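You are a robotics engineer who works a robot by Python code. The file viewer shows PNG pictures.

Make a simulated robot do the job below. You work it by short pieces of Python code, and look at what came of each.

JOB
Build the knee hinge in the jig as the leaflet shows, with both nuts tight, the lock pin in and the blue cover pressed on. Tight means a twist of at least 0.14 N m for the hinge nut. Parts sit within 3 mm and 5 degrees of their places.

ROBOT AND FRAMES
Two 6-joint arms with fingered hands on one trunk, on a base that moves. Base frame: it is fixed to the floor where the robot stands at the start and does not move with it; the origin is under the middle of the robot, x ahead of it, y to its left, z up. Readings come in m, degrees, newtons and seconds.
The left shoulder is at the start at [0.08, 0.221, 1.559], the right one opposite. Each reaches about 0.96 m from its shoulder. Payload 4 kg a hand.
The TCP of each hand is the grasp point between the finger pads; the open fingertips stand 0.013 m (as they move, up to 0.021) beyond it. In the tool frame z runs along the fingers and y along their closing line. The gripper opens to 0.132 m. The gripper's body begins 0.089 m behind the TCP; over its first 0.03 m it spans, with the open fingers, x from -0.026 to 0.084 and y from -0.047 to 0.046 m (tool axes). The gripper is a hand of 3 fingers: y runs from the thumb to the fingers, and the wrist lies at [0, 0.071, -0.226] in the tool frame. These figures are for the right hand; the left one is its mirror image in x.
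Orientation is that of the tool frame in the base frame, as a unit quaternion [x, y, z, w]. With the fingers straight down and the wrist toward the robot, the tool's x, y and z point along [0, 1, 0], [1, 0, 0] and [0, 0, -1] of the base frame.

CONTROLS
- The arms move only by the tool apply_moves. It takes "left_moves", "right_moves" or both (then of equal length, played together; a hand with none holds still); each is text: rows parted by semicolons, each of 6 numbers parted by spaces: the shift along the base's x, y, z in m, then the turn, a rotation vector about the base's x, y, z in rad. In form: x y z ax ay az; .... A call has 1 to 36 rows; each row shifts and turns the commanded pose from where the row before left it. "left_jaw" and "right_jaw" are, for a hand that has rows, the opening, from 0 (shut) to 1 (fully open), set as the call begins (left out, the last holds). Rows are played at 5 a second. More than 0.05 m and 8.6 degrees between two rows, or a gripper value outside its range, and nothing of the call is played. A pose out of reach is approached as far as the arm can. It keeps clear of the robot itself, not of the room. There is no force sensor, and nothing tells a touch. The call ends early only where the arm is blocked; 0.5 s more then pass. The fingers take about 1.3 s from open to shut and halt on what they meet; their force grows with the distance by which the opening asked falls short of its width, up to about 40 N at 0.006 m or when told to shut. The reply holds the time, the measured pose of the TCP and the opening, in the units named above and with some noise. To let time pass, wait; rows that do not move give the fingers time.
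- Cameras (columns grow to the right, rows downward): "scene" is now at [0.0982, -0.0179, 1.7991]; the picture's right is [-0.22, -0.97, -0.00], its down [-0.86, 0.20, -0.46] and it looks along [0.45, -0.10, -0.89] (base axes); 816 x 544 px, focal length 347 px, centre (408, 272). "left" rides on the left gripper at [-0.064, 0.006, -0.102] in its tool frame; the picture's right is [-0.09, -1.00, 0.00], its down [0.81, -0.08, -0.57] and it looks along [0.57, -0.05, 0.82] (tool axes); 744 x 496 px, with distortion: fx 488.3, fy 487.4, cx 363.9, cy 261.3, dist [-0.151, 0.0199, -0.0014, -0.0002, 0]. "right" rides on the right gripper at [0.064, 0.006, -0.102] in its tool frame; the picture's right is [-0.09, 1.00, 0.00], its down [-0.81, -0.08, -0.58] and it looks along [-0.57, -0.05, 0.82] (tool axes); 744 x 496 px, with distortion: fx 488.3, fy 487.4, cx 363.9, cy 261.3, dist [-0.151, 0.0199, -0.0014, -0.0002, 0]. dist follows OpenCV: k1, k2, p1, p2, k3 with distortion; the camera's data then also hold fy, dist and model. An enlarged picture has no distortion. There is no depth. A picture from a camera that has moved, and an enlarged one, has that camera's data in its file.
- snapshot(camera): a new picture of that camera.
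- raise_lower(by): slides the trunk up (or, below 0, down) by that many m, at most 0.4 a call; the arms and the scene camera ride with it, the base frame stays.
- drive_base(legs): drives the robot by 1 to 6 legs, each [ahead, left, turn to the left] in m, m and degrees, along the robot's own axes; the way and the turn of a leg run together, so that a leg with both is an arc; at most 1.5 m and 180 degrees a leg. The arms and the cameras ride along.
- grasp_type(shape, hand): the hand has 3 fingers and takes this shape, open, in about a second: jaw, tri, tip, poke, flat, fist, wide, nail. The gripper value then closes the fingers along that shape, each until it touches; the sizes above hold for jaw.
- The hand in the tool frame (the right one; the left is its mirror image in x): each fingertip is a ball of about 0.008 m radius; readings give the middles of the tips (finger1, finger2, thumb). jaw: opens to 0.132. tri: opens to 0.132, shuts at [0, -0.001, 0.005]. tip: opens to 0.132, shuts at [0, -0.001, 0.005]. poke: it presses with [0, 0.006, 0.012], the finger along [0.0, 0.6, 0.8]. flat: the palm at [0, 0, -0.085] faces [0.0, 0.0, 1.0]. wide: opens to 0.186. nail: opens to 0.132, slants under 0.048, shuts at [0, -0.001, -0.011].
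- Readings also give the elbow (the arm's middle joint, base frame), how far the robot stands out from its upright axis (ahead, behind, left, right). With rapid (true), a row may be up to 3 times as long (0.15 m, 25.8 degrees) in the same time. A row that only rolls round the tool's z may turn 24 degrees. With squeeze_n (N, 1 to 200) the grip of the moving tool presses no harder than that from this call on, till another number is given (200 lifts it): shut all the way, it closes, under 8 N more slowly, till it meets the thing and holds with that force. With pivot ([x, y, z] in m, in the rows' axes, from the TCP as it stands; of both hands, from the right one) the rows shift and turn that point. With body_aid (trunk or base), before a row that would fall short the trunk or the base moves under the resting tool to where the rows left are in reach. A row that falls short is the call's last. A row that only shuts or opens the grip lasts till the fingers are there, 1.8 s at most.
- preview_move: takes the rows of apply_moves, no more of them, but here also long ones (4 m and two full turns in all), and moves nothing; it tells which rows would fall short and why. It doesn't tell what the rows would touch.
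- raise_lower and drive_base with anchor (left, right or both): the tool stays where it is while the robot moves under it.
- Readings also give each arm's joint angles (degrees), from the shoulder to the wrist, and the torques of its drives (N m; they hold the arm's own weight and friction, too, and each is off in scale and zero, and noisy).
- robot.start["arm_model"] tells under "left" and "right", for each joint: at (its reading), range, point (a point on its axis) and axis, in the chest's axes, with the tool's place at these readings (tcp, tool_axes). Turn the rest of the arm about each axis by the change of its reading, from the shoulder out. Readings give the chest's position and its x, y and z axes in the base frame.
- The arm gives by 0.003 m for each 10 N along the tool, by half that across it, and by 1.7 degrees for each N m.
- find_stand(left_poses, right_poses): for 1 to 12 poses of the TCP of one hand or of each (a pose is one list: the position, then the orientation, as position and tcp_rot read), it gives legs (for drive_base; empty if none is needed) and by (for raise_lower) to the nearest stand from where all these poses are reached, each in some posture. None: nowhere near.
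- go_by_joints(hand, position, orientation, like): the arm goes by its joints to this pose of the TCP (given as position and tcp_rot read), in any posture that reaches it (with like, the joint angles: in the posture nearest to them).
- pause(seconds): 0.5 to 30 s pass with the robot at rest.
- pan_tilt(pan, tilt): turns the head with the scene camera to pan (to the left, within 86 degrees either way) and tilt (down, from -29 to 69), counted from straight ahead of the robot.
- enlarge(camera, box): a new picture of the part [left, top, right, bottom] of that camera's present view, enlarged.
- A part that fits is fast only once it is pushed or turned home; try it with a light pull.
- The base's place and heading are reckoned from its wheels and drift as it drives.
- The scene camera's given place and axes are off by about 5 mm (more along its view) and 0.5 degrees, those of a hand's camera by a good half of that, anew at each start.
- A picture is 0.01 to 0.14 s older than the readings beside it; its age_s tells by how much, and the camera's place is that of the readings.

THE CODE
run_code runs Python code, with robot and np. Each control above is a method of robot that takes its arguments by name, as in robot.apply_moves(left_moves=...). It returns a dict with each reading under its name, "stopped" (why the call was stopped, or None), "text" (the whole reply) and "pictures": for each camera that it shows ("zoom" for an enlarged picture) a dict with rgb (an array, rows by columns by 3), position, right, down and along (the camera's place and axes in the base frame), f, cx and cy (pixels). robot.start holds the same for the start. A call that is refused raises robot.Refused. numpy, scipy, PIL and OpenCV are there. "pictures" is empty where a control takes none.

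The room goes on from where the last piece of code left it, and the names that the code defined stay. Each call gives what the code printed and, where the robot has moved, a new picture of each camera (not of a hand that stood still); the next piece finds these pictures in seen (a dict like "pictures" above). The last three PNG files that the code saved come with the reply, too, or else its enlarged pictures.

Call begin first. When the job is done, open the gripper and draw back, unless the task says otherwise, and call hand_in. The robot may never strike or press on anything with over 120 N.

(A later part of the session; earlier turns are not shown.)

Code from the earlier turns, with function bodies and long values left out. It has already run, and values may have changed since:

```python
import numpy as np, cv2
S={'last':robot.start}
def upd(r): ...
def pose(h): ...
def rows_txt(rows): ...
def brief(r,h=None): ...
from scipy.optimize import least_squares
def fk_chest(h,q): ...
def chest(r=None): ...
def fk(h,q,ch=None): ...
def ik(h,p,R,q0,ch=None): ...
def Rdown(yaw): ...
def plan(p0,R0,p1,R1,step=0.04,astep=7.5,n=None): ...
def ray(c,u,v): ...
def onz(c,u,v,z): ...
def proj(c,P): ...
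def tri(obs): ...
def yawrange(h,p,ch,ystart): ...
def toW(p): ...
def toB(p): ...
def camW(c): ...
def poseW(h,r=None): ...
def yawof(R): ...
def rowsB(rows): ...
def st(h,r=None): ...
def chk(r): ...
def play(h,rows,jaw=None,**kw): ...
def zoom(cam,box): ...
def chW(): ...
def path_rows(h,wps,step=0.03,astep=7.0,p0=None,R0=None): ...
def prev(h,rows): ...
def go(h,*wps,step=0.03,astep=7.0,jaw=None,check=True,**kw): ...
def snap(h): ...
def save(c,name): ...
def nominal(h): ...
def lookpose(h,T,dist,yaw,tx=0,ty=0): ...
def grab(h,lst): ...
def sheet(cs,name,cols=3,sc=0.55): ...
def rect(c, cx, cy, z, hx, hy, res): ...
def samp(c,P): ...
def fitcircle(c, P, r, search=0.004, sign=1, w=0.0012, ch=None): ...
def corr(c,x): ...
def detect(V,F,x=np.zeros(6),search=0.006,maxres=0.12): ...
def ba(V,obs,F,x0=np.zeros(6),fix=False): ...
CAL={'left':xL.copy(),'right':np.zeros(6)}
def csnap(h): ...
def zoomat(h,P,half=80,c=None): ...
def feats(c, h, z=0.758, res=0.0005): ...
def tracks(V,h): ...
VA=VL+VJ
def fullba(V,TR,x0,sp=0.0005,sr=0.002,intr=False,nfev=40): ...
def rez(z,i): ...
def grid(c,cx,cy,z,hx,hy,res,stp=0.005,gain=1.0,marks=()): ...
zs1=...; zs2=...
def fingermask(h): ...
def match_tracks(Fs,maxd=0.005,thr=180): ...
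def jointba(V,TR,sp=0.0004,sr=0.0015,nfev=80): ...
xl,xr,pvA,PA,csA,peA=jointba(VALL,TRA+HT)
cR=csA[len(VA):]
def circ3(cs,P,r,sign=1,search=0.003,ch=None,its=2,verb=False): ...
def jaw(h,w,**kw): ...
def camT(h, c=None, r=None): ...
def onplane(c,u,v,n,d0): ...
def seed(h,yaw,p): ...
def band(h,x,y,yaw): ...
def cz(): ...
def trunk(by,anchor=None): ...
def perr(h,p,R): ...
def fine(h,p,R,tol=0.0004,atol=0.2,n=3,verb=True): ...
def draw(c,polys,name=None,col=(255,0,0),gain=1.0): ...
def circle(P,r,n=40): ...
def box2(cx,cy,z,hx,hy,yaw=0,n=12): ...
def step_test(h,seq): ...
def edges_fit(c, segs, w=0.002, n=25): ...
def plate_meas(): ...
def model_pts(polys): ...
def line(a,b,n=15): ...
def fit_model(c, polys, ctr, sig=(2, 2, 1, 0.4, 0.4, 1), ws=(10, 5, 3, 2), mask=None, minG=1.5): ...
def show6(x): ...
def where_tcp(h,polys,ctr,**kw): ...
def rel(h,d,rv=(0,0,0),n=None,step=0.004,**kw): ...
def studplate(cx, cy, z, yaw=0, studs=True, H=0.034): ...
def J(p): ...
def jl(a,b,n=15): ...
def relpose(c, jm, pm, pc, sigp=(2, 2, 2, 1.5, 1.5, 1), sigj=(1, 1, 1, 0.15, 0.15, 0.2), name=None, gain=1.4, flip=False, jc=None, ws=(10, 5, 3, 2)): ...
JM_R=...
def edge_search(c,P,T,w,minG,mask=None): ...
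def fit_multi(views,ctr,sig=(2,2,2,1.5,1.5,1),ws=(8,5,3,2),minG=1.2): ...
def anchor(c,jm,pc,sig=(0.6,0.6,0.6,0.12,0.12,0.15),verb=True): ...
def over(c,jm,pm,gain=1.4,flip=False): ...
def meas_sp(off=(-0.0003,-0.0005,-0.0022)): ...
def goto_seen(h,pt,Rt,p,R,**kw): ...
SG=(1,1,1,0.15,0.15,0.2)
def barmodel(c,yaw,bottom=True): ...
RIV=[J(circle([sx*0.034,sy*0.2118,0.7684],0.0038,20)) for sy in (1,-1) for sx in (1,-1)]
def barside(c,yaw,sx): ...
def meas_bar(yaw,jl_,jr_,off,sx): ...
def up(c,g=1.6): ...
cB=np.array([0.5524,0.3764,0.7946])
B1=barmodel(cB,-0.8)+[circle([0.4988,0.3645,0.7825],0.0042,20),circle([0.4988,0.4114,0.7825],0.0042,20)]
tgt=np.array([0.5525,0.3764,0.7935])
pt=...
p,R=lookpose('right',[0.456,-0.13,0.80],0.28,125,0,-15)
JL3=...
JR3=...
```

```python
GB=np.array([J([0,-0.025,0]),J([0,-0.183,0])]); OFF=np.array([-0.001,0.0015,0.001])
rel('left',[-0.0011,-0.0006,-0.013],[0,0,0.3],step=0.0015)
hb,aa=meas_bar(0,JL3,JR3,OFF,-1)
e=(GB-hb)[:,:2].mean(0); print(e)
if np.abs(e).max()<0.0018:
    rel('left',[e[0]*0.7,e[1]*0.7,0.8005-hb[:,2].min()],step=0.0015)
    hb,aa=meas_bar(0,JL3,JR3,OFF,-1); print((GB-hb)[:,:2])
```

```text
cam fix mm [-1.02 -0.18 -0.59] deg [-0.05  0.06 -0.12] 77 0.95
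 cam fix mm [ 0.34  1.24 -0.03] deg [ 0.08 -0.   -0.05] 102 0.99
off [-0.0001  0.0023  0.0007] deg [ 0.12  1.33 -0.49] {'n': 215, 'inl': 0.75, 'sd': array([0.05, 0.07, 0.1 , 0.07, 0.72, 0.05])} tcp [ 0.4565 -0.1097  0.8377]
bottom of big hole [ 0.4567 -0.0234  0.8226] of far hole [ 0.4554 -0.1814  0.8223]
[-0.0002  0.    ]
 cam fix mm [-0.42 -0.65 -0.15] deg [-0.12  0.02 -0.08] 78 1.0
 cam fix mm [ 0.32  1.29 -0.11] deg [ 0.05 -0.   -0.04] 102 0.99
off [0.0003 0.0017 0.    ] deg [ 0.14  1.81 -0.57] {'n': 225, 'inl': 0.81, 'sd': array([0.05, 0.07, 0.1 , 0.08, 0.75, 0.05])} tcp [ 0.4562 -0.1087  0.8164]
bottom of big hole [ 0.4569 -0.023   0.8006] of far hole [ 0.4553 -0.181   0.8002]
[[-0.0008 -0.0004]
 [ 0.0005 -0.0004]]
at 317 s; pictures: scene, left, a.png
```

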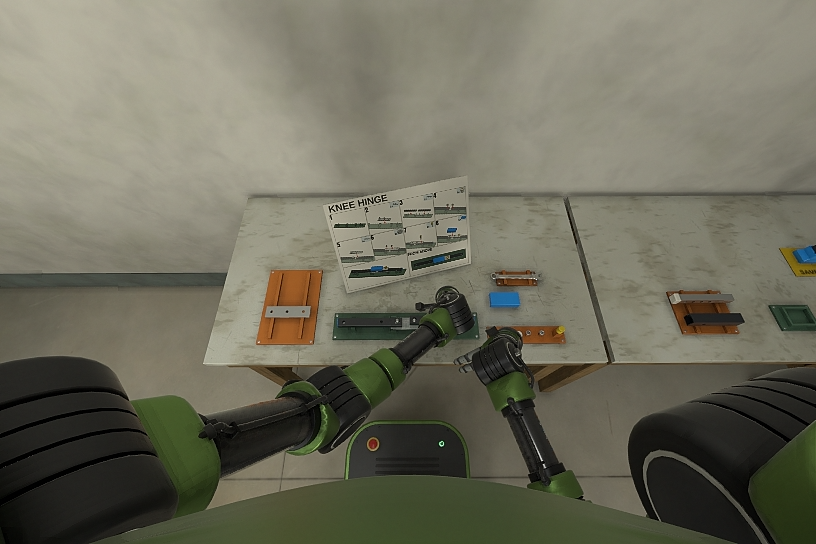

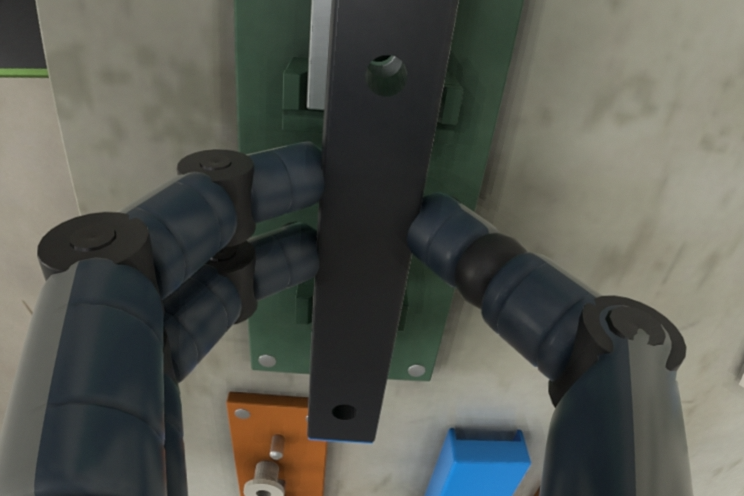

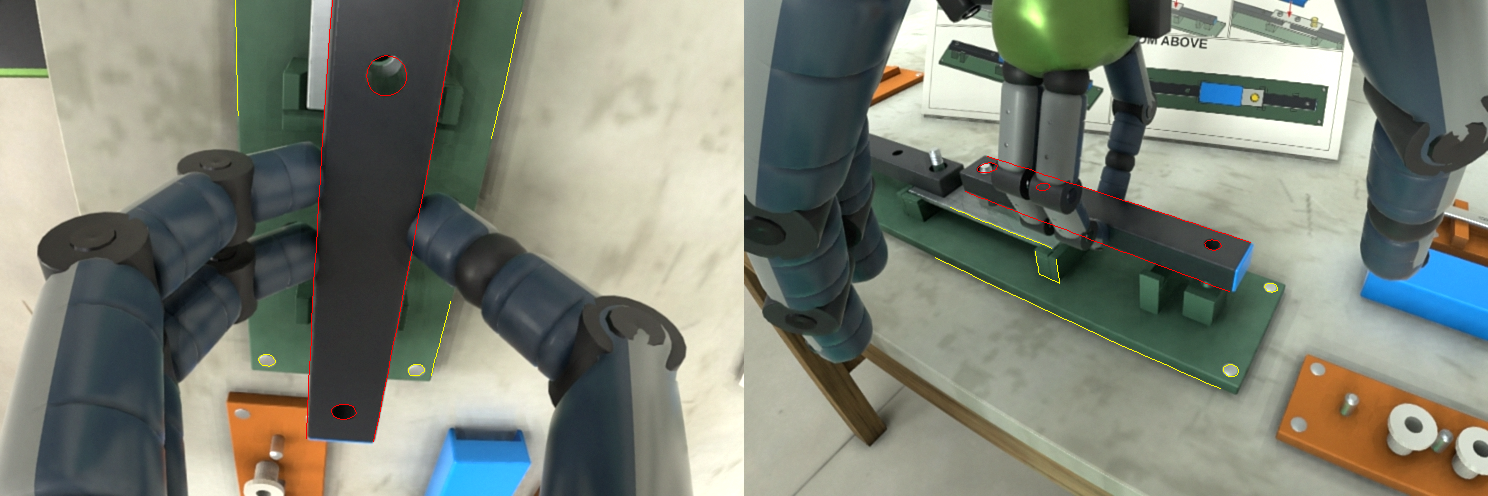

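```python
rel('left',[-0.0001,-0.0003,-0.007],[0,0,0.35],step=0.001)
hb,aa=meas_bar(0,JL3,JR3,OFF,-1); print((GB-hb)[:,:2])
if abs(aa[0])<0.8 and hb[:,2].max()<0.795:
    e=(GB-hb)[:,:2].mean(0)
    rel('left',[e[0]*0.6,e[1]*0.6,0.788-hb[:,2].mean()],step=0.001)
    hb,aa=meas_bar(0,JL3,JR3,OFF,-1); print((GB-hb)[:,:2])
```

```text
cam fix mm [-0.34 -1.02  0.34] deg [-0.16  0.02 -0.07] 78 1.0
 cam fix mm [ 0.3   1.25 -0.07] deg [ 0.05  0.01 -0.05] 102 0.98
off [-0.      0.0021  0.0005] deg [ 0.27  2.31 -0.17] {'n': 231, 'inl': 0.76, 'sd': array([0.05, 0.07, 0.11, 0.08, 0.78, 0.06])} tcp [ 0.456  -0.109   0.8094]
bottom of big hole [ 0.4556 -0.0229  0.7943] of far hole [ 0.4551 -0.1809  0.7936]
[[ 0.0004 -0.0005]
 [ 0.0006 -0.0005]]
 cam fix mm [ 0.06 -0.46 -0.24] deg [-0.08  0.    0.  ] 78 0.87
 cam fix mm [0.24 1.24 0.1 ] deg [ 0.08  0.02 -0.09] 102 0.9
off [-0.0014  0.0024  0.0021] deg [ 0.76  1.87 -0.41] {'n': 223, 'inl': 0.69, 'sd': array([0.05, 0.07, 0.12, 0.09, 0.86, 0.06])} tcp [ 0.4578 -0.1102  0.8031]
bottom of big hole [ 0.4564 -0.0235  0.7903] of far hole [ 0.4553 -0.1815  0.7882]
[[-0.0004  0.0001]
 [ 0.0005  0.0001]]
at 321 s; pictures: scene, left, a.png
```

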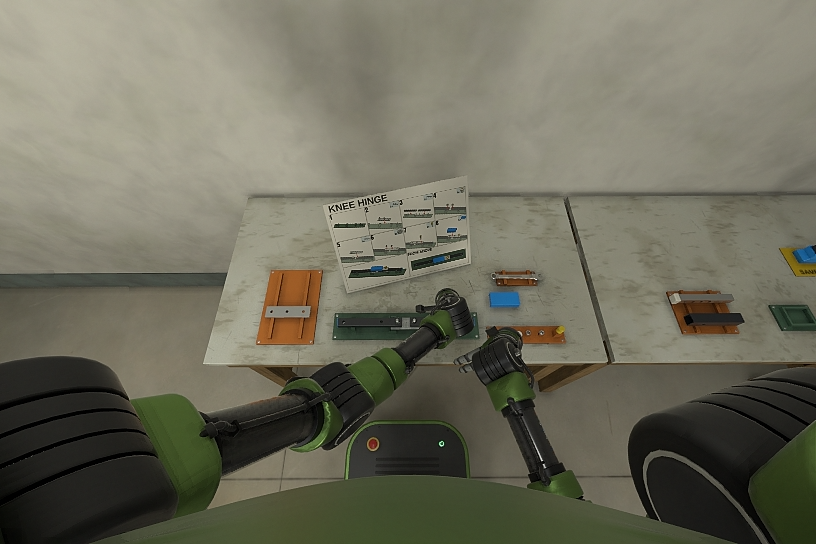

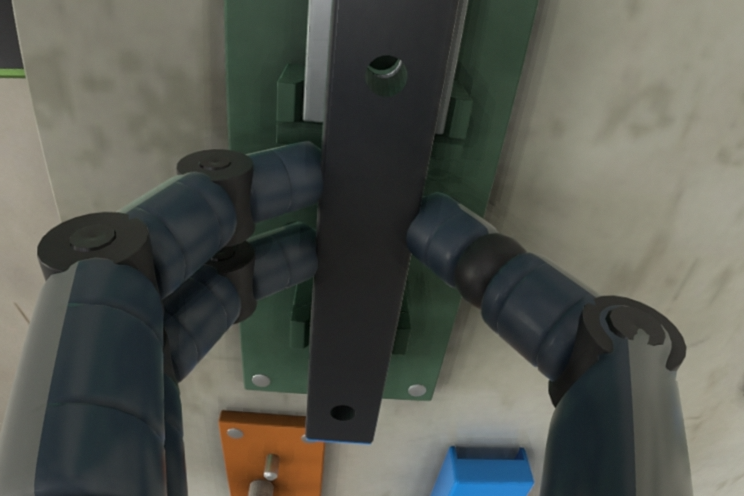

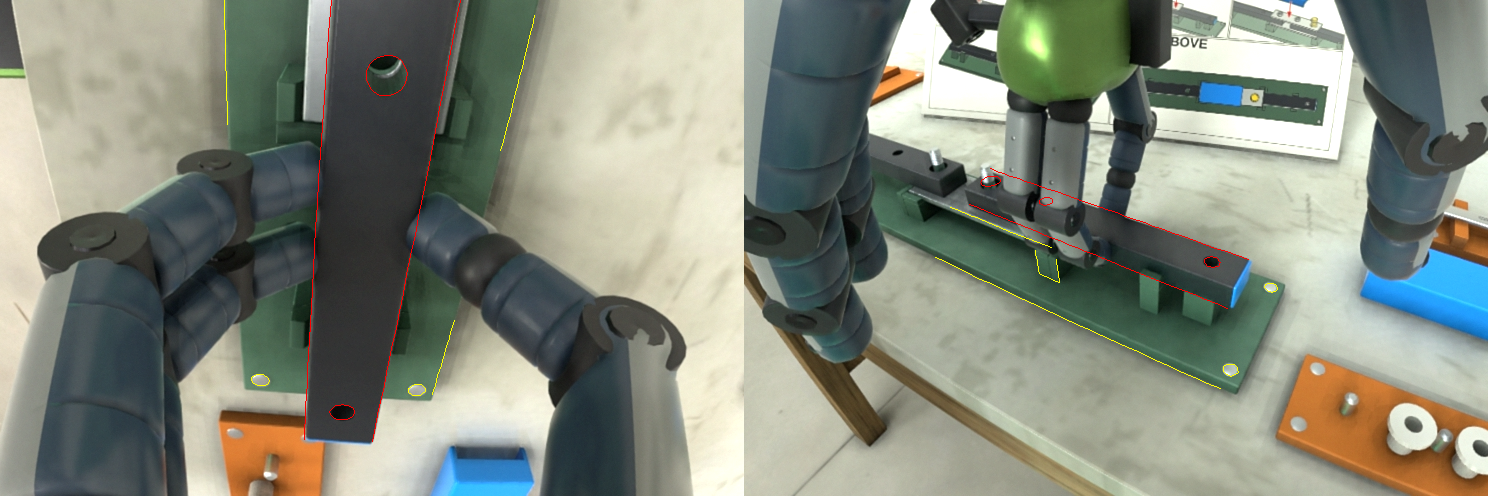

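```python
rel('left',[0,0,-0.0008],n=2)
r=jaw('left',0.028); r=jaw('left',0.04); print(r['left_width'])
rel('left',[0,0,0.05],step=0.005)
go('left',([0.43,0.05,0.88],-150),([0.40,0.28,0.92],-120)); st('left')
VB=[]
for T in ([0.456,-0.0234,0.80],[0.456,0.0266,0.80]):
    p,R=lookpose('right',T,0.19,120,0,35); go('right',(p,R))
    upd(robot.pause(seconds=0.5)); VB.append(zoomat('right',T,65)); print(VB[-1]['position'])
save(np.hstack([grid(VB[1],0.456,0.0266,0.804,0.015,0.015,0.00005,gain=2),grid(VB[0],0.456,-0.0234,0.804,0.015,0.015,0.00005,gain=2)]),'a.png')
```

```text
0.0405
left p [0.3981 0.2777 0.9204] yaw -120.2 z [-0.002  0.    -1.   ] w 0.0399 q [-0.8, -15.2, 0.0, 108.7, -35.7, -74.8, -115.3] t 330.4
NOT MOVED (from row 0): right hand would fall short: row 8 (row 8: the arm is stretched; short by 0.005 m and 1.0 degrees; the last pose is in reach with the trunk moved by -0.05 m; with body_aid the robot looks for a place from which the rows are in reach)
right fingertips at the last pose, as now bent (base frame): [[0.558, -0.107, 0.871], [0.577, -0.104, 0.857], [0.59, -0.253, 0.865]]
[ 0.2687 -0.2399  0.9811]
NOT MOVED (from row 0): right hand would fall short: row 9 (row 9: the arm is stretched; short by 0.021 m and 4.0 degrees; the last pose is in reach with the trunk moved by -0.05 m; with body_aid the robot looks for a place from which the rows are in reach)
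right fingertips at the last pose, as now bent (base frame): [[0.576, -0.061, 0.872], [0.595, -0.058, 0.858], [0.608, -0.206, 0.866]]
[ 0.2687 -0.24    0.9811]
at 331 s; pictures: scene, left, a.png
```

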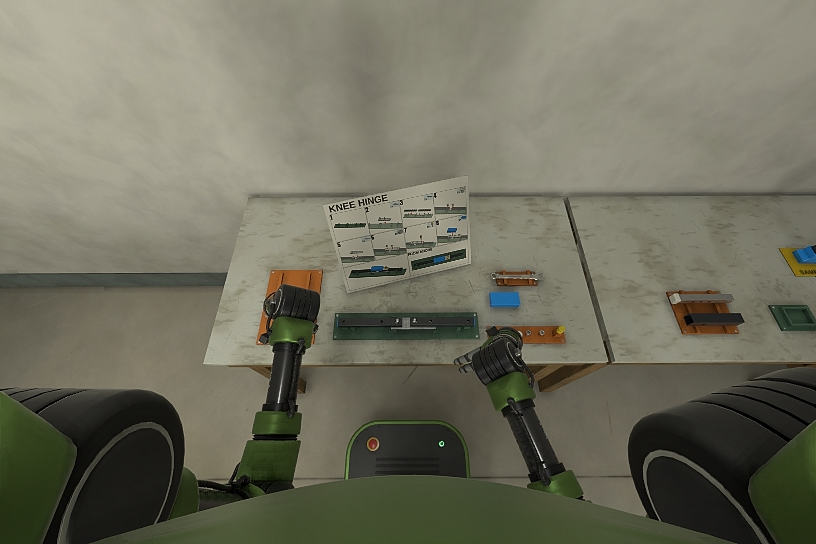

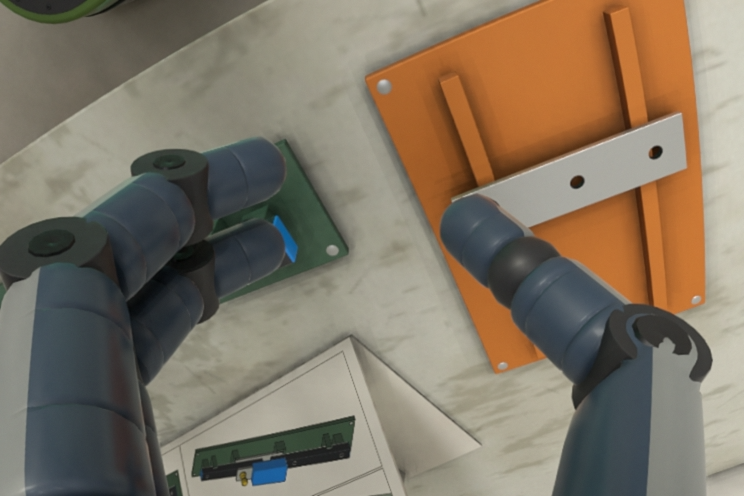

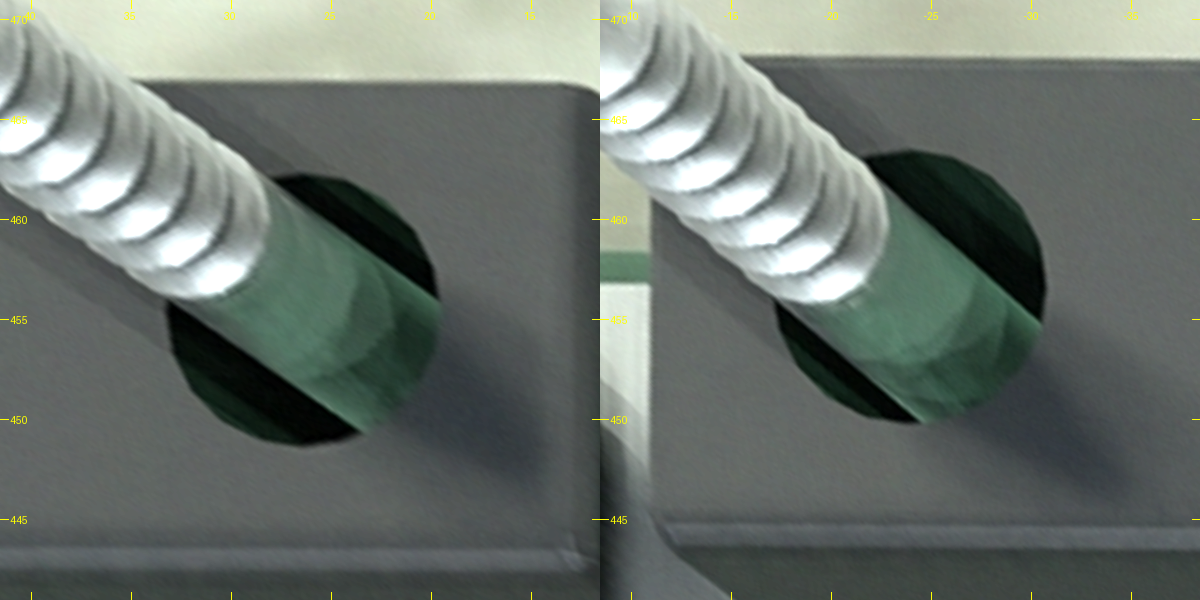

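```python
go('left',([0.38,0.3,0.97],-120))
trunk(-0.05); print(cz())
VB=[]
for T in ([0.456,-0.0234,0.80],[0.456,0.0266,0.80]):
    p,R=lookpose('right',T,0.19,130,0,35); go('right',(p,R))
    upd(robot.pause(seconds=0.5)); VB.append(zoomat('right',T,65)); print(VB[-1]['position'])
save(np.hstack([grid(VB[1],0.456,0.0266,0.804,0.015,0.015,0.00005,gain=2),grid(VB[0],0.456,-0.0234,0.804,0.015,0.015,0.00005,gain=2)]),'a.png')
for c,y in zip(VB,(-0.0234,0.0266)):
    h=fitcircle(c,[0.456,y,0.804],0.0067,0.002,1,w=0.0006); s=fitcircle(c,[0.456,y,0.8185],0.0029,0.002,-1,w=0.0006); print(h,s,(h[0]-s[0])[:2]*1000)
```

```text
1.4827
[ 0.4484 -0.0148  0.992 ]
[0.4498 0.0357 0.9919]
(array([ 0.4559, -0.0255,  0.804 ]), np.float64(0.006400810406384412), 0.07514015352798342) (array([ 0.4574, -0.0241,  0.8185]), np.float64(0.003329473566782757), 0.09685113748990506) [-1.4651 -1.4073]
(array([0.4562, 0.0278, 0.804 ]), np.float64(0.006253245221115683), 0.04513452275474197) (array([0.4579, 0.0275, 0.8185]), np.float64(0.0033313242818063635), 0.09109200357183991) [-1.7148  0.2982]
at 339 s; pictures: scene, right, left, a.png
```

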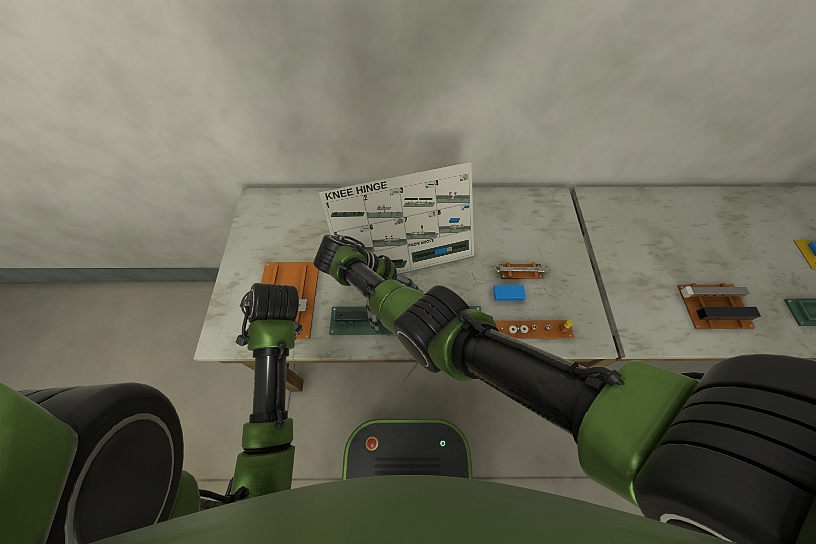

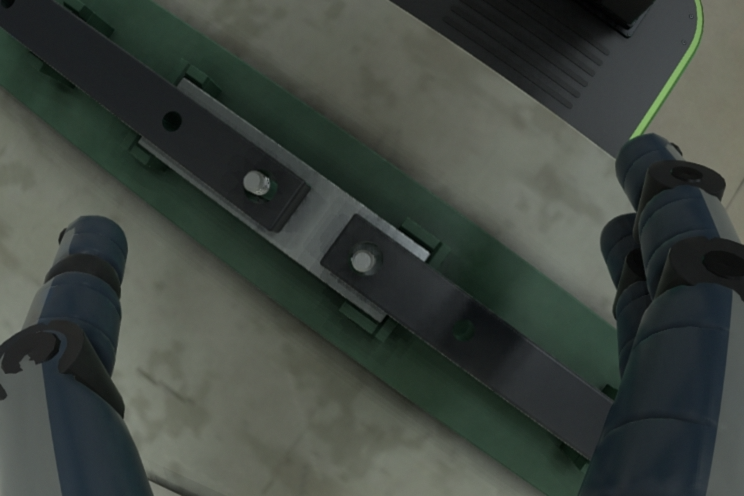

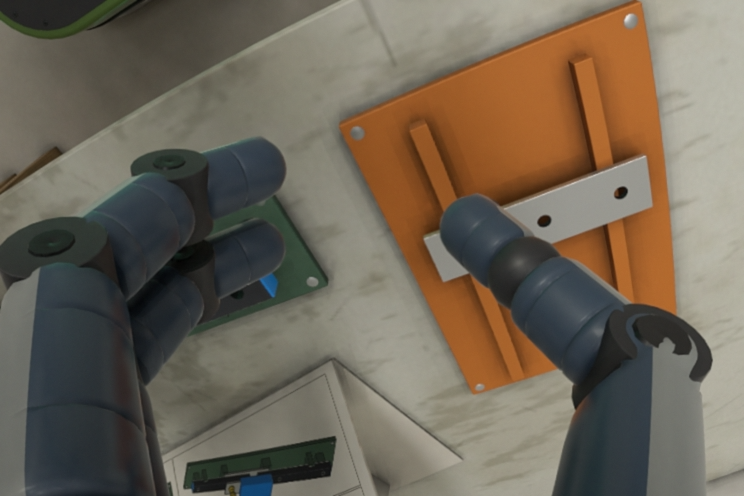

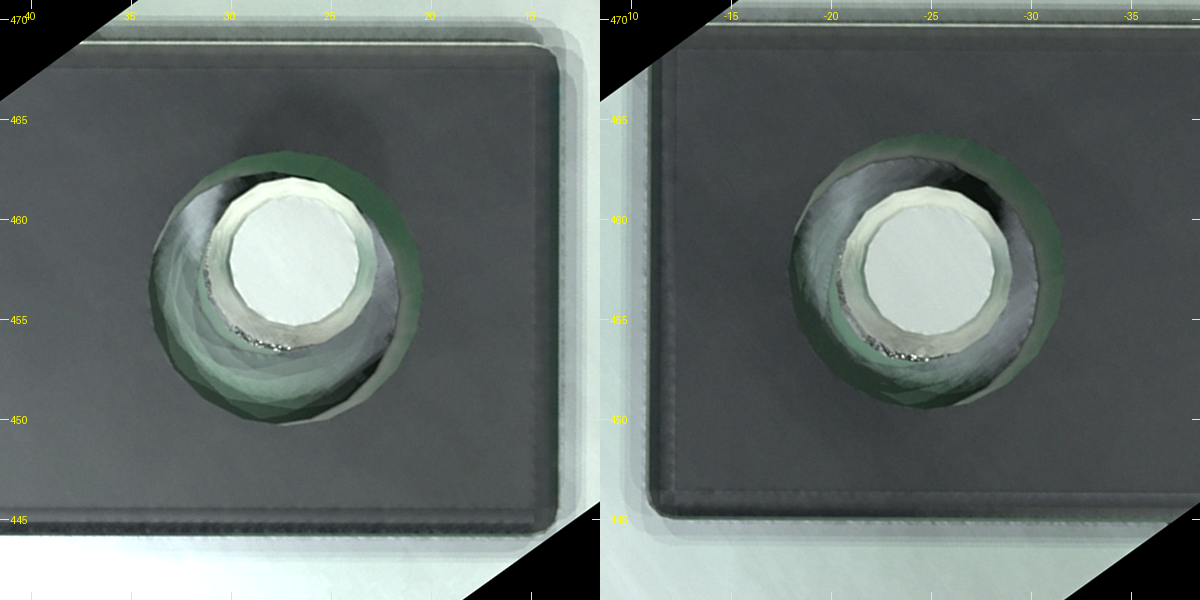

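```python
go('right',([0.42,-0.1,0.9],120),([0.40,-0.3,0.89],90)); st('right')
ims=[]
for shp in ('tri','tip','nail'):
    r=upd(robot.grasp_type(shape=shp,hand='right'))
    for w in (0.04,0.022,0.013):
        r=jaw('right',w); print(shp,w,r['right_width'],r['right_fingertips']); ims.append(snap('right'))
sheet(ims,'sheet.png',3,0.66)
```

```text
right p [ 0.4008 -0.3017  0.8903] yaw 90.0 z [-0.004  0.009 -1.   ] w 0.1318 q [2.0, -9.3, 0.0, 107.4, -39.7, -94.9, -97.0] t 341.9
tri 0.04 0.0398 [[0.0119, 0.0269, 0.0049], [-0.0121, 0.0268, 0.0053], [0.0001, -0.0291, 0.0047]]
tri 0.022 0.0193 [[0.0122, 0.0165, 0.0051], [-0.0121, 0.0174, 0.0052], [-0.0003, -0.0191, 0.0045]]
tri 0.013 0.0138 [[0.0119, 0.012, 0.0039], [-0.0121, 0.0119, 0.0033], [0.0006, -0.0137, 0.0025]]
tip 0.04 0.0398 [[0.011, 0.0276, 0.0057], [-0.0116, 0.028, 0.0052], [-0.0001, -0.0293, 0.0036]]
tip 0.022 0.0222 [[0.0124, 0.0186, 0.0049], [-0.0118, 0.0189, 0.0046], [0.0003, -0.0207, 0.0036]]
tip 0.013 0.0113 [[0.012, 0.0129, 0.0056], [-0.012, 0.013, 0.0055], [-0.0005, -0.0151, 0.0033]]
nail 0.04 0.0404 [[0.0118, 0.027, -0.0113], [-0.0117, 0.0271, -0.0114], [0.0004, -0.0292, -0.0127]]
nail 0.022 0.0212 [[0.0115, 0.0199, -0.0104], [-0.012, 0.0196, -0.0109], [0.0004, -0.0205, -0.0111]]
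nail 0.013 0.0133 [[0.0113, 0.014, -0.011], [-0.0118, 0.0138, -0.0106], [0.0001, -0.0155, -0.012]]
at 358 s; pictures: scene, right, sheet.png
```

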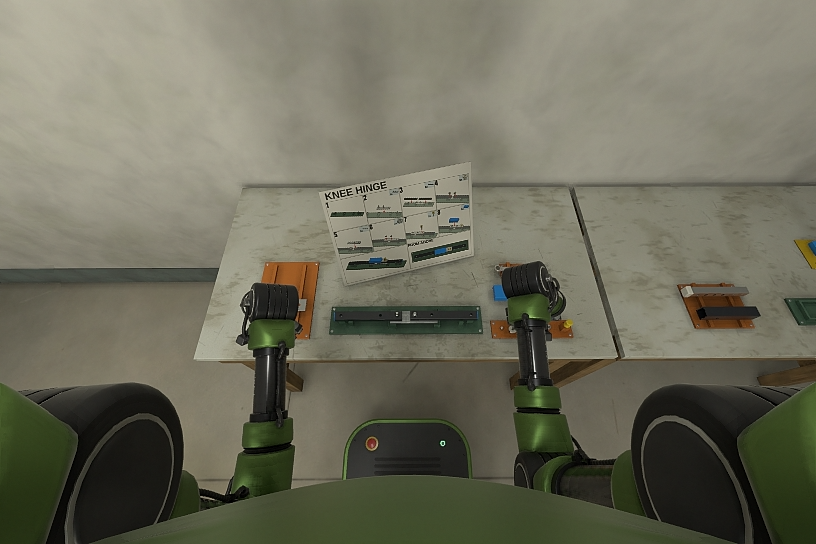

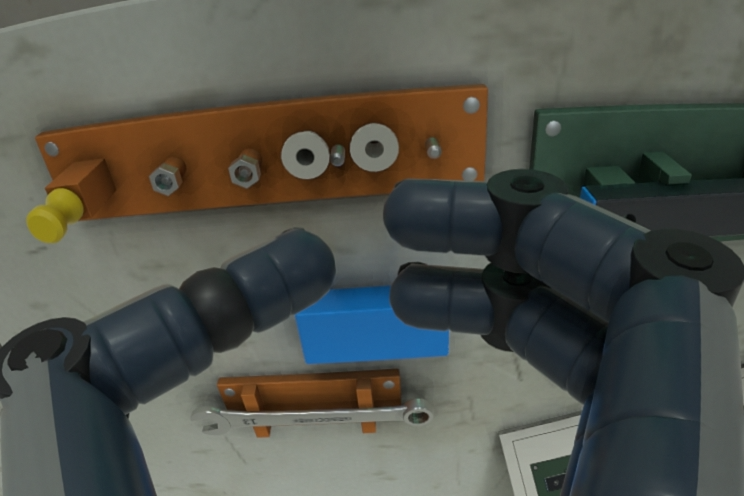

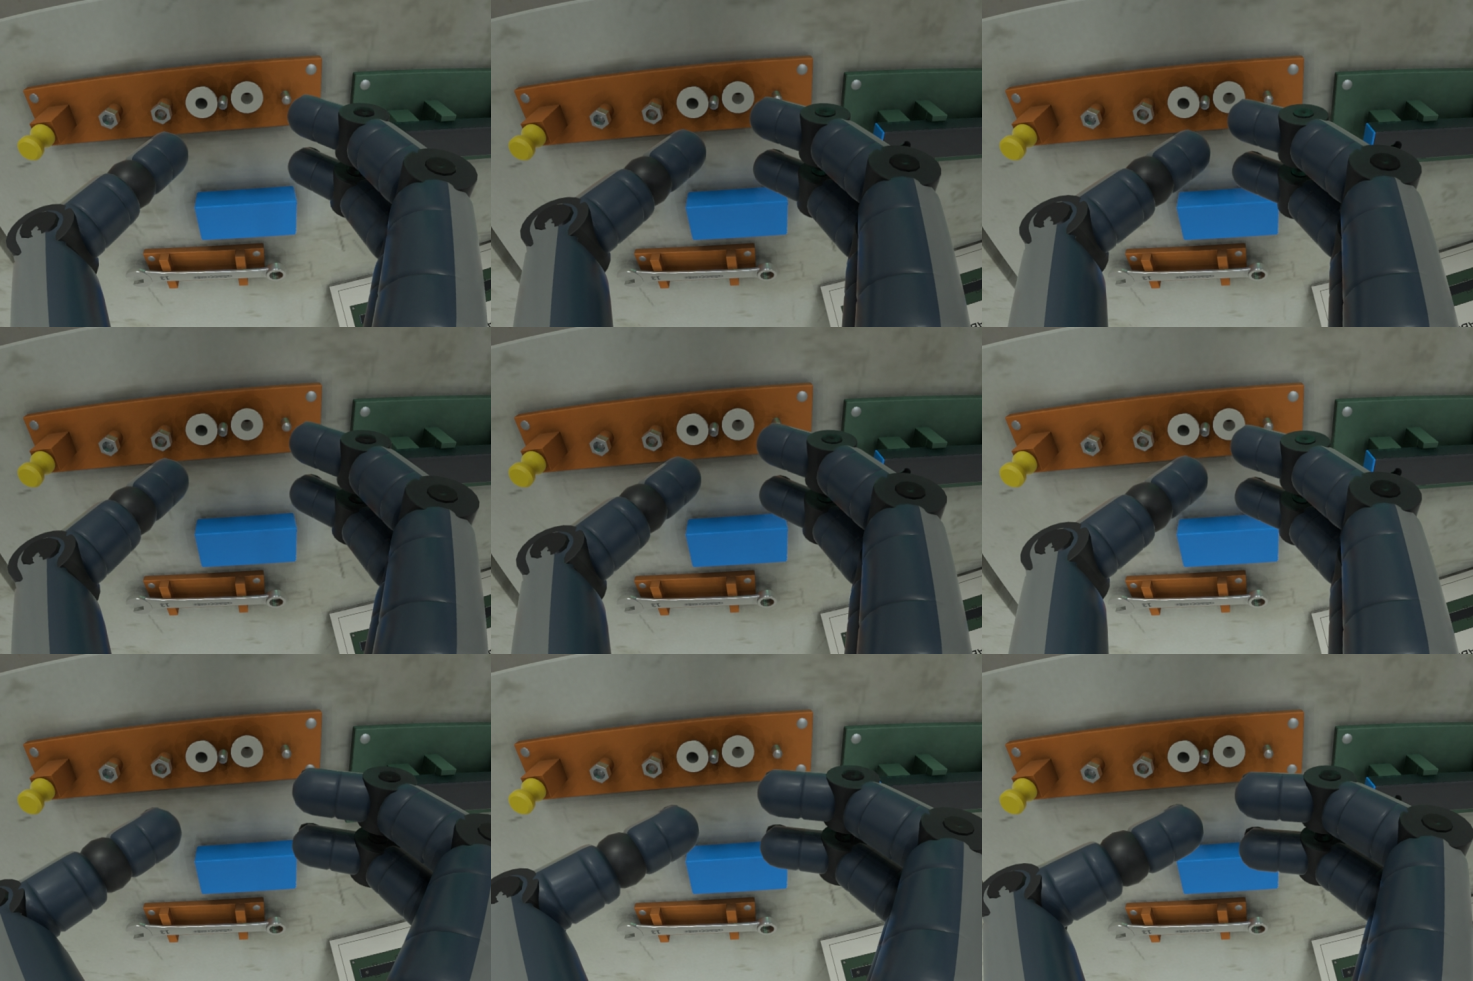

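```python
r=upd(robot.grasp_type(shape='jaw',hand='right')); jaw('right',0.034)
iR=len(VA)+7
q1=corr(corr(zs1['raw'],CAL['right']),pvA[iR]); q2=corr(corr(zs2['raw'],CAL['right']),pvA[iR])
def bush(c,H=0.0185,t=0.003): 
    c=np.array(c,float); return [circle(c,0.011,60),circle(c,0.0042,30),circle(c-[0,0,t],0.011,60),circle(c-[0,0,H-0.0008],0.0065,40),circle(c-[0,0,H],0.0058,40)]
def hexa(c,yaw,af=0.013,n=6):
    a=np.radians(yaw+30+60*np.arange(7)); V=np.array(c)+np.c_[np.cos(a),np.sin(a),0*a]*af/np.sqrt(3)
    return np.vstack([line(V[i],V[i+1],n) for i in range(6)])
a=draw(q1,bush([0.4189,-0.2981,0.7855])+bush([0.4199,-0.3297,0.7855]),gain=1.3)
for P0 in ([0.4255,-0.3597,0.786],[0.4254,-0.3995,0.786]):
    try: print(circ3(cR[:9],P0,0.004,1,0.0015,[0.3,0.3,0.3]))
    except Exception as e: print(e)
b=draw(q2,[hexa([0.4255,-0.3598,z],30) for z in (0.7858,0.7793)]+[hexa([0.4254,-0.3994,z],30) for z in (0.7858,0.7793)],gain=1.3)
save(np.vstack([a,b]),'a.png')
```

```text
(array([ 0.4255, -0.3599,  0.7852]), 0.00428, [0.23, 0.09, 0.09, 0.15, 0.35, 0.25, 0.04, 0.11])
(array([ 0.4254, -0.3998,  0.7852]), 0.0043, [0.2, 0.16, 0.1, 0.09, 0.22, 0.2, 0.09])
at 361 s; pictures: scene, right, a.png
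```

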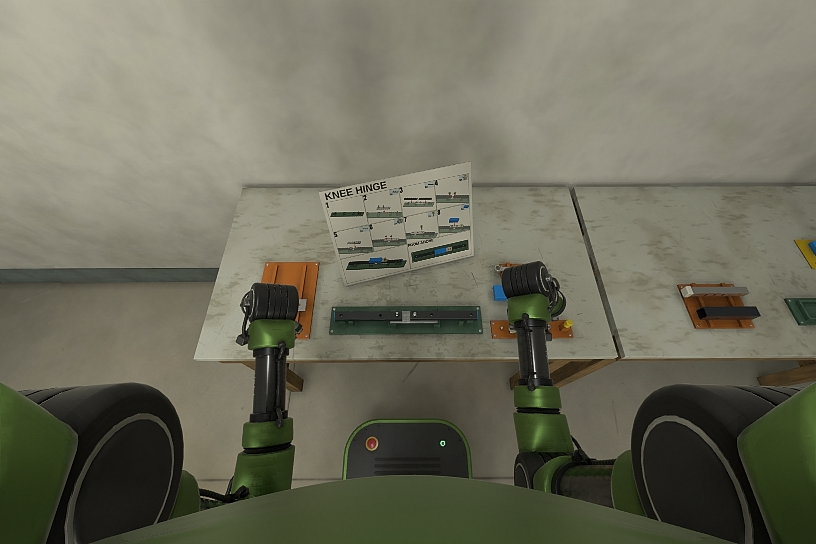

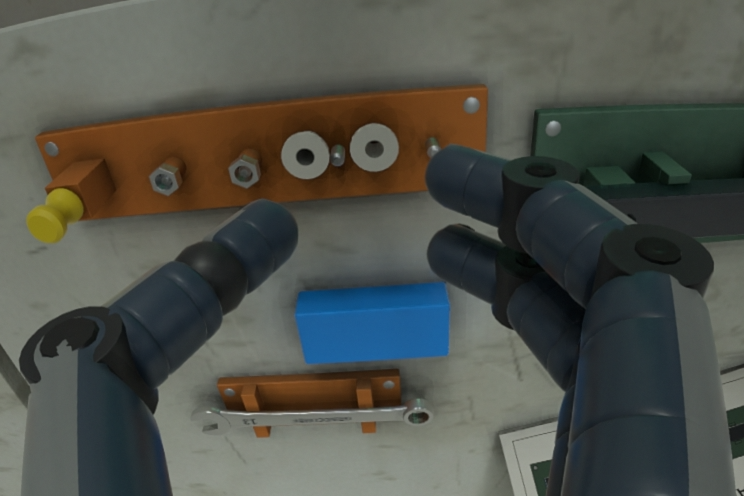

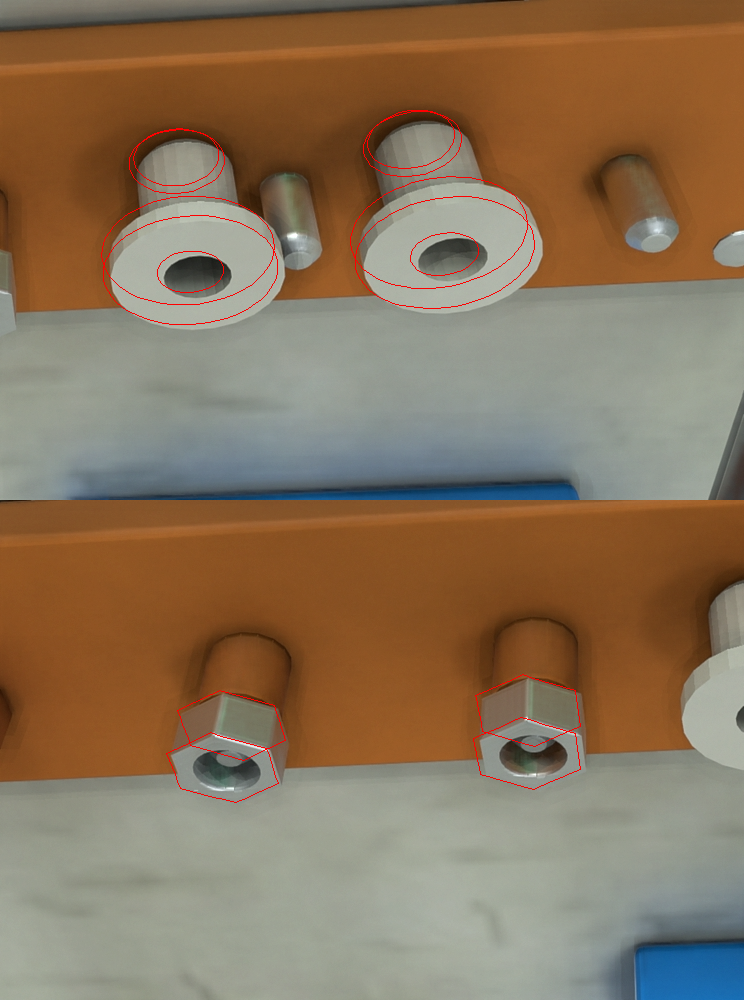

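```python
BU=[np.array([0.4189,-0.2981,0.7855]),np.array([0.4199,-0.3297,0.7855])]
def bushtop(c): return [circle(c,0.011,50),circle(c,0.0042,24)]
NUT=[np.array([0.4255,-0.3599,0.7852]),np.array([0.4254,-0.3998,0.7852])]
YB=148; RB=Rdown(YB)
jaw('right',0.028)
tgt=BU[0]-RB[:,1]*0.0017+[0,0,0.003]
go('right',(tgt+[0,0,0.06],YB)); go('right',(tgt+[0,0,0.022],YB),step=0.005)
TM=bushtop(BU[0])+bushtop(BU[1])
pt,Rt,c,pl=where_tcp('right',TM,BU[0],sig=SG); draw(c,pl,'a.png',gain=1.3); print((tgt-pt)*1000,S['last']['right_fingertips'])
```

```text
read [ 0.4208 -0.2989  0.8094] seen [ 0.4206 -0.2979  0.809 ] yaw 148.08 z [ 0.001 -0.004 -1.   ] {'n': 144, 'inl': 0.88, 'sd': array([0.1 , 0.08, 0.25, 0.14, 0.15, 0.13])}
[ -0.235   -1.1009 -20.5012] [[0.0118, 0.0221, 0.0057], [-0.0121, 0.0216, 0.005], [-0.0001, -0.0225, 0.004]]
at 367 s; pictures: scene, right, a.png
```

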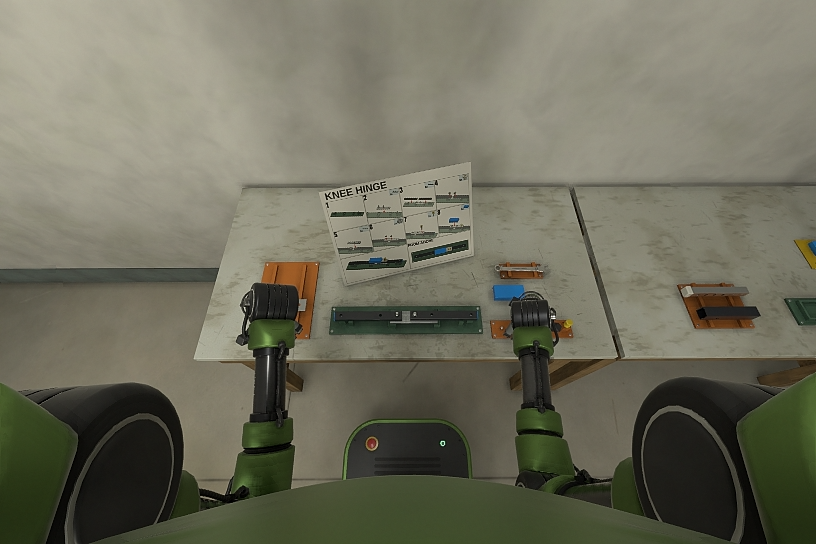

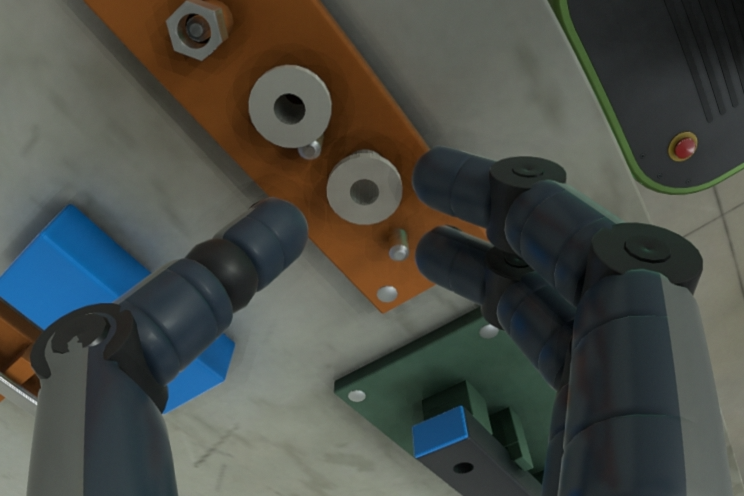

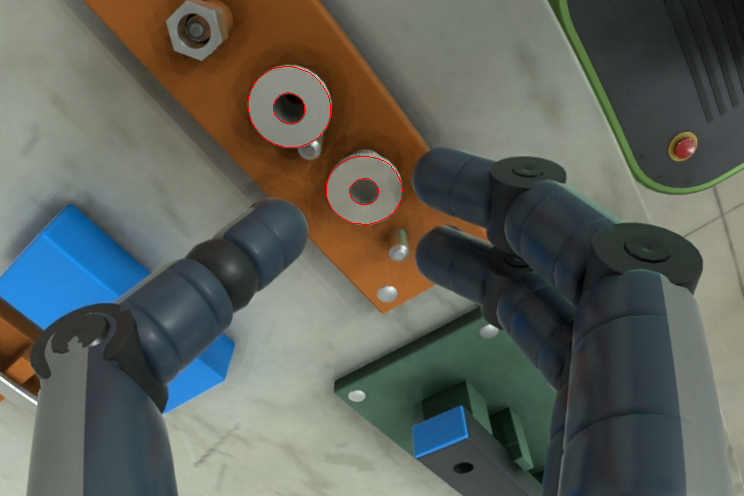

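```python
def sil(c,C,r,dirv,half=65,n=30):
    # silhouette arc of a ball, centred on direction dirv
    v=C-c['position']; D=np.linalg.norm(v); v=v/D; a=np.array(dirv,float); a=a-v*(a@v); a/=np.linalg.norm(a); b=np.cross(v,a)
    t=np.radians(np.linspace(-half,half,n)); rr=r*np.sqrt(1-(r/D)**2)
    return C-v*r*r/D+rr*(np.cos(t)[:,None]*a+np.sin(t)[:,None]*b)
def tipcheck(h):
    r=upd(robot.pause(seconds=0.5)); c=csnap(h); p,R=poseW(h); T=np.array(r[h+'_fingertips']); out=[]; pls=[]
    for k,rad in enumerate((0.008,0.008,0.009)):
        C=p+R@T[k]; arc=sil(c,C,rad,R@[0,-1 if k<2 else 1,0.3],half=70); pls.append(arc)
        P_,T_=model_pts([arc]); ok,tg,nr=edge_search(c,P_,T_,6,1.0)
        uv=proj(c,P_); cu=proj(c,C); sgn=np.sign(((uv-cu)*nr).sum(1)); d=((tg-uv)*nr).sum(1)*sgn; N=nr*sgn[:,None]
        s=least_squares(lambda x:(N@x[:2]+x[2]-d)[ok],[0,0,0],loss='soft_l1',f_scale=0.3).x; mm=np.linalg.norm(C-c['position'])/488*1000
        out.append(np.round(s*mm,2).tolist())
    return out,draw(c,pls,gain=1.6)
for w in (0.028,0.034,0.022,0.028):
    jaw('right',w); o,im=tipcheck('right'); print(S['last']['right_fingertips'],o)
save(im,'a.png')
```

```text
[[0.0118, 0.0221, 0.0057], [-0.0121, 0.0216, 0.005], [-0.0001, -0.0225, 0.004]] [[-0.64, -0.39, -0.63], [0.61, -1.38, -0.19], [-0.03, -1.13, 0.0]]
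[[0.012, 0.0246, 0.0048], [-0.0125, 0.0253, 0.005], [-0.0003, -0.0259, 0.0037]] [[0.53, -0.68, -0.53], [0.8, -1.67, 0.11], [0.66, -1.55, -0.21]]
[[0.0121, 0.0191, 0.0046], [-0.0123, 0.0188, 0.005], [0.0004, -0.0207, 0.0033]] [[-0.41, -0.59, -0.73], [1.04, -1.29, -0.03], [0.77, -1.08, 0.04]]
[[0.0123, 0.0218, 0.0052], [-0.012, 0.0211, 0.0047], [0.0003, -0.0233, 0.0038]] [[-0.15, -0.22, -0.74], [1.75, -0.97, 0.3], [0.65, -0.85, -0.13]]
at 372 s; pictures: scene, a.png
```

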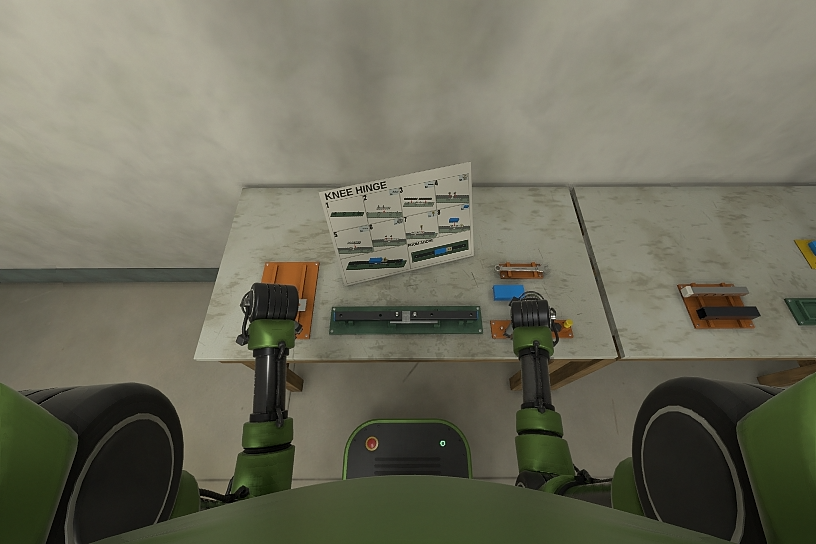

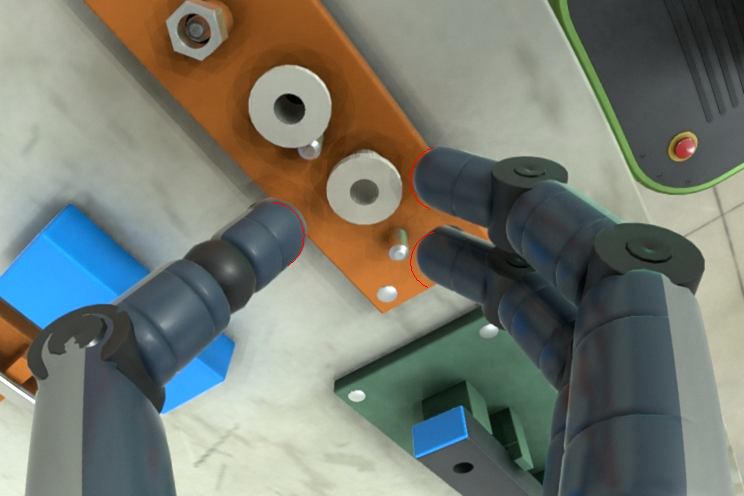

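```python
def servo(h,tgt,model,ctr,tol=0.0006,n=5,gain=0.7,sig=SG,step=0.002,ztol=0.0008):
    for i in range(n+1):
        pt,Rt,c,pl=where_tcp(h,model,ctr,sig=sig); e=np.array(tgt)-pt
        if (np.linalg.norm(e[:2])<tol and abs(e[2])<ztol) or i==n: break
        d=e*gain
        if abs(e[2])>0.003: d[2]=e[2]
        rel(h,d,n=max(3,int(np.linalg.norm(d)/step)))
    print('left over mm',(e*1000).round(2)); return pt,Rt,c,pl,e
GOFF=np.array([0.0005,0.0004,0.0005])
tgt=BU[0]-RB@(np.array([0,0.0017,0.003])+GOFF)
pt,Rt,c,pl,e=servo('right',tgt,TM,BU[0])
if np.linalg.norm(e)<0.0013:
    r=jaw('right',0.021,squeeze_n=5); print(r['right_width'],r['right_fingertips']); c1=csnap('right')
    r=jaw('right',0,squeeze_n=5); print(r['right_width'],r['right_fingertips'])
    z1=zoomat('right',BU[0],110); save(np.hstack([c1['rgb'],z1['rgb'][:496]]),'a.png')
```

```text
read [ 0.4208 -0.2989  0.8094] seen [ 0.4206 -0.2979  0.809 ] yaw 148.07 z [ 0.001 -0.004 -1.   ] {'n': 144, 'inl': 0.88, 'sd': array([0.1 , 0.08, 0.25, 0.14, 0.15, 0.13])}
read [ 0.4207 -0.2988  0.79  ] seen [ 0.4221 -0.2998  0.7895] yaw 148.11 z [ 0.001 -0.005 -1.   ] {'n': 144, 'inl': 0.92, 'sd': array([0.09, 0.07, 0.19, 0.14, 0.15, 0.12])}
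read [ 0.4206 -0.2988  0.79  ] seen [ 0.422  -0.2998  0.7896] yaw 148.11 z [ 0.001 -0.005 -1.   ] {'n': 144, 'inl': 0.92, 'sd': array([0.08, 0.07, 0.19, 0.14, 0.15, 0.12])}
read [ 0.4192 -0.2984  0.7891] seen [ 0.4185 -0.2985  0.7881] yaw 148.08 z [ 0.001 -0.005 -1.   ] {'n': 144, 'inl': 0.92, 'sd': array([0.09, 0.07, 0.19, 0.14, 0.15, 0.12])}
read [ 0.4208 -0.2976  0.7889] seen [ 0.4213 -0.2974  0.7889] yaw 148.04 z [ 0.001 -0.004 -1.   ] {'n': 144, 'inl': 0.92, 'sd': array([0.08, 0.07, 0.19, 0.14, 0.15, 0.12])}
read [ 0.4212 -0.2988  0.7895] seen [ 0.4212 -0.2981  0.79  ] yaw 148.14 z [ 0.001 -0.005 -1.   ] {'n': 144, 'inl': 0.92, 'sd': array([0.08, 0.07, 0.19, 0.14, 0.15, 0.12])}
left over mm [-0.3  -0.7  -1.03]
0.0197 [[0.012, 0.0178, 0.0056], [-0.0126, 0.0178, 0.0059], [-0.0007, -0.0192, 0.0032]]
0.0119 [[0.012, 0.0127, 0.0048], [-0.0126, 0.0118, 0.0039], [0.0003, -0.013, 0.0031]]
at 383 s; pictures: scene, right, a.png
```

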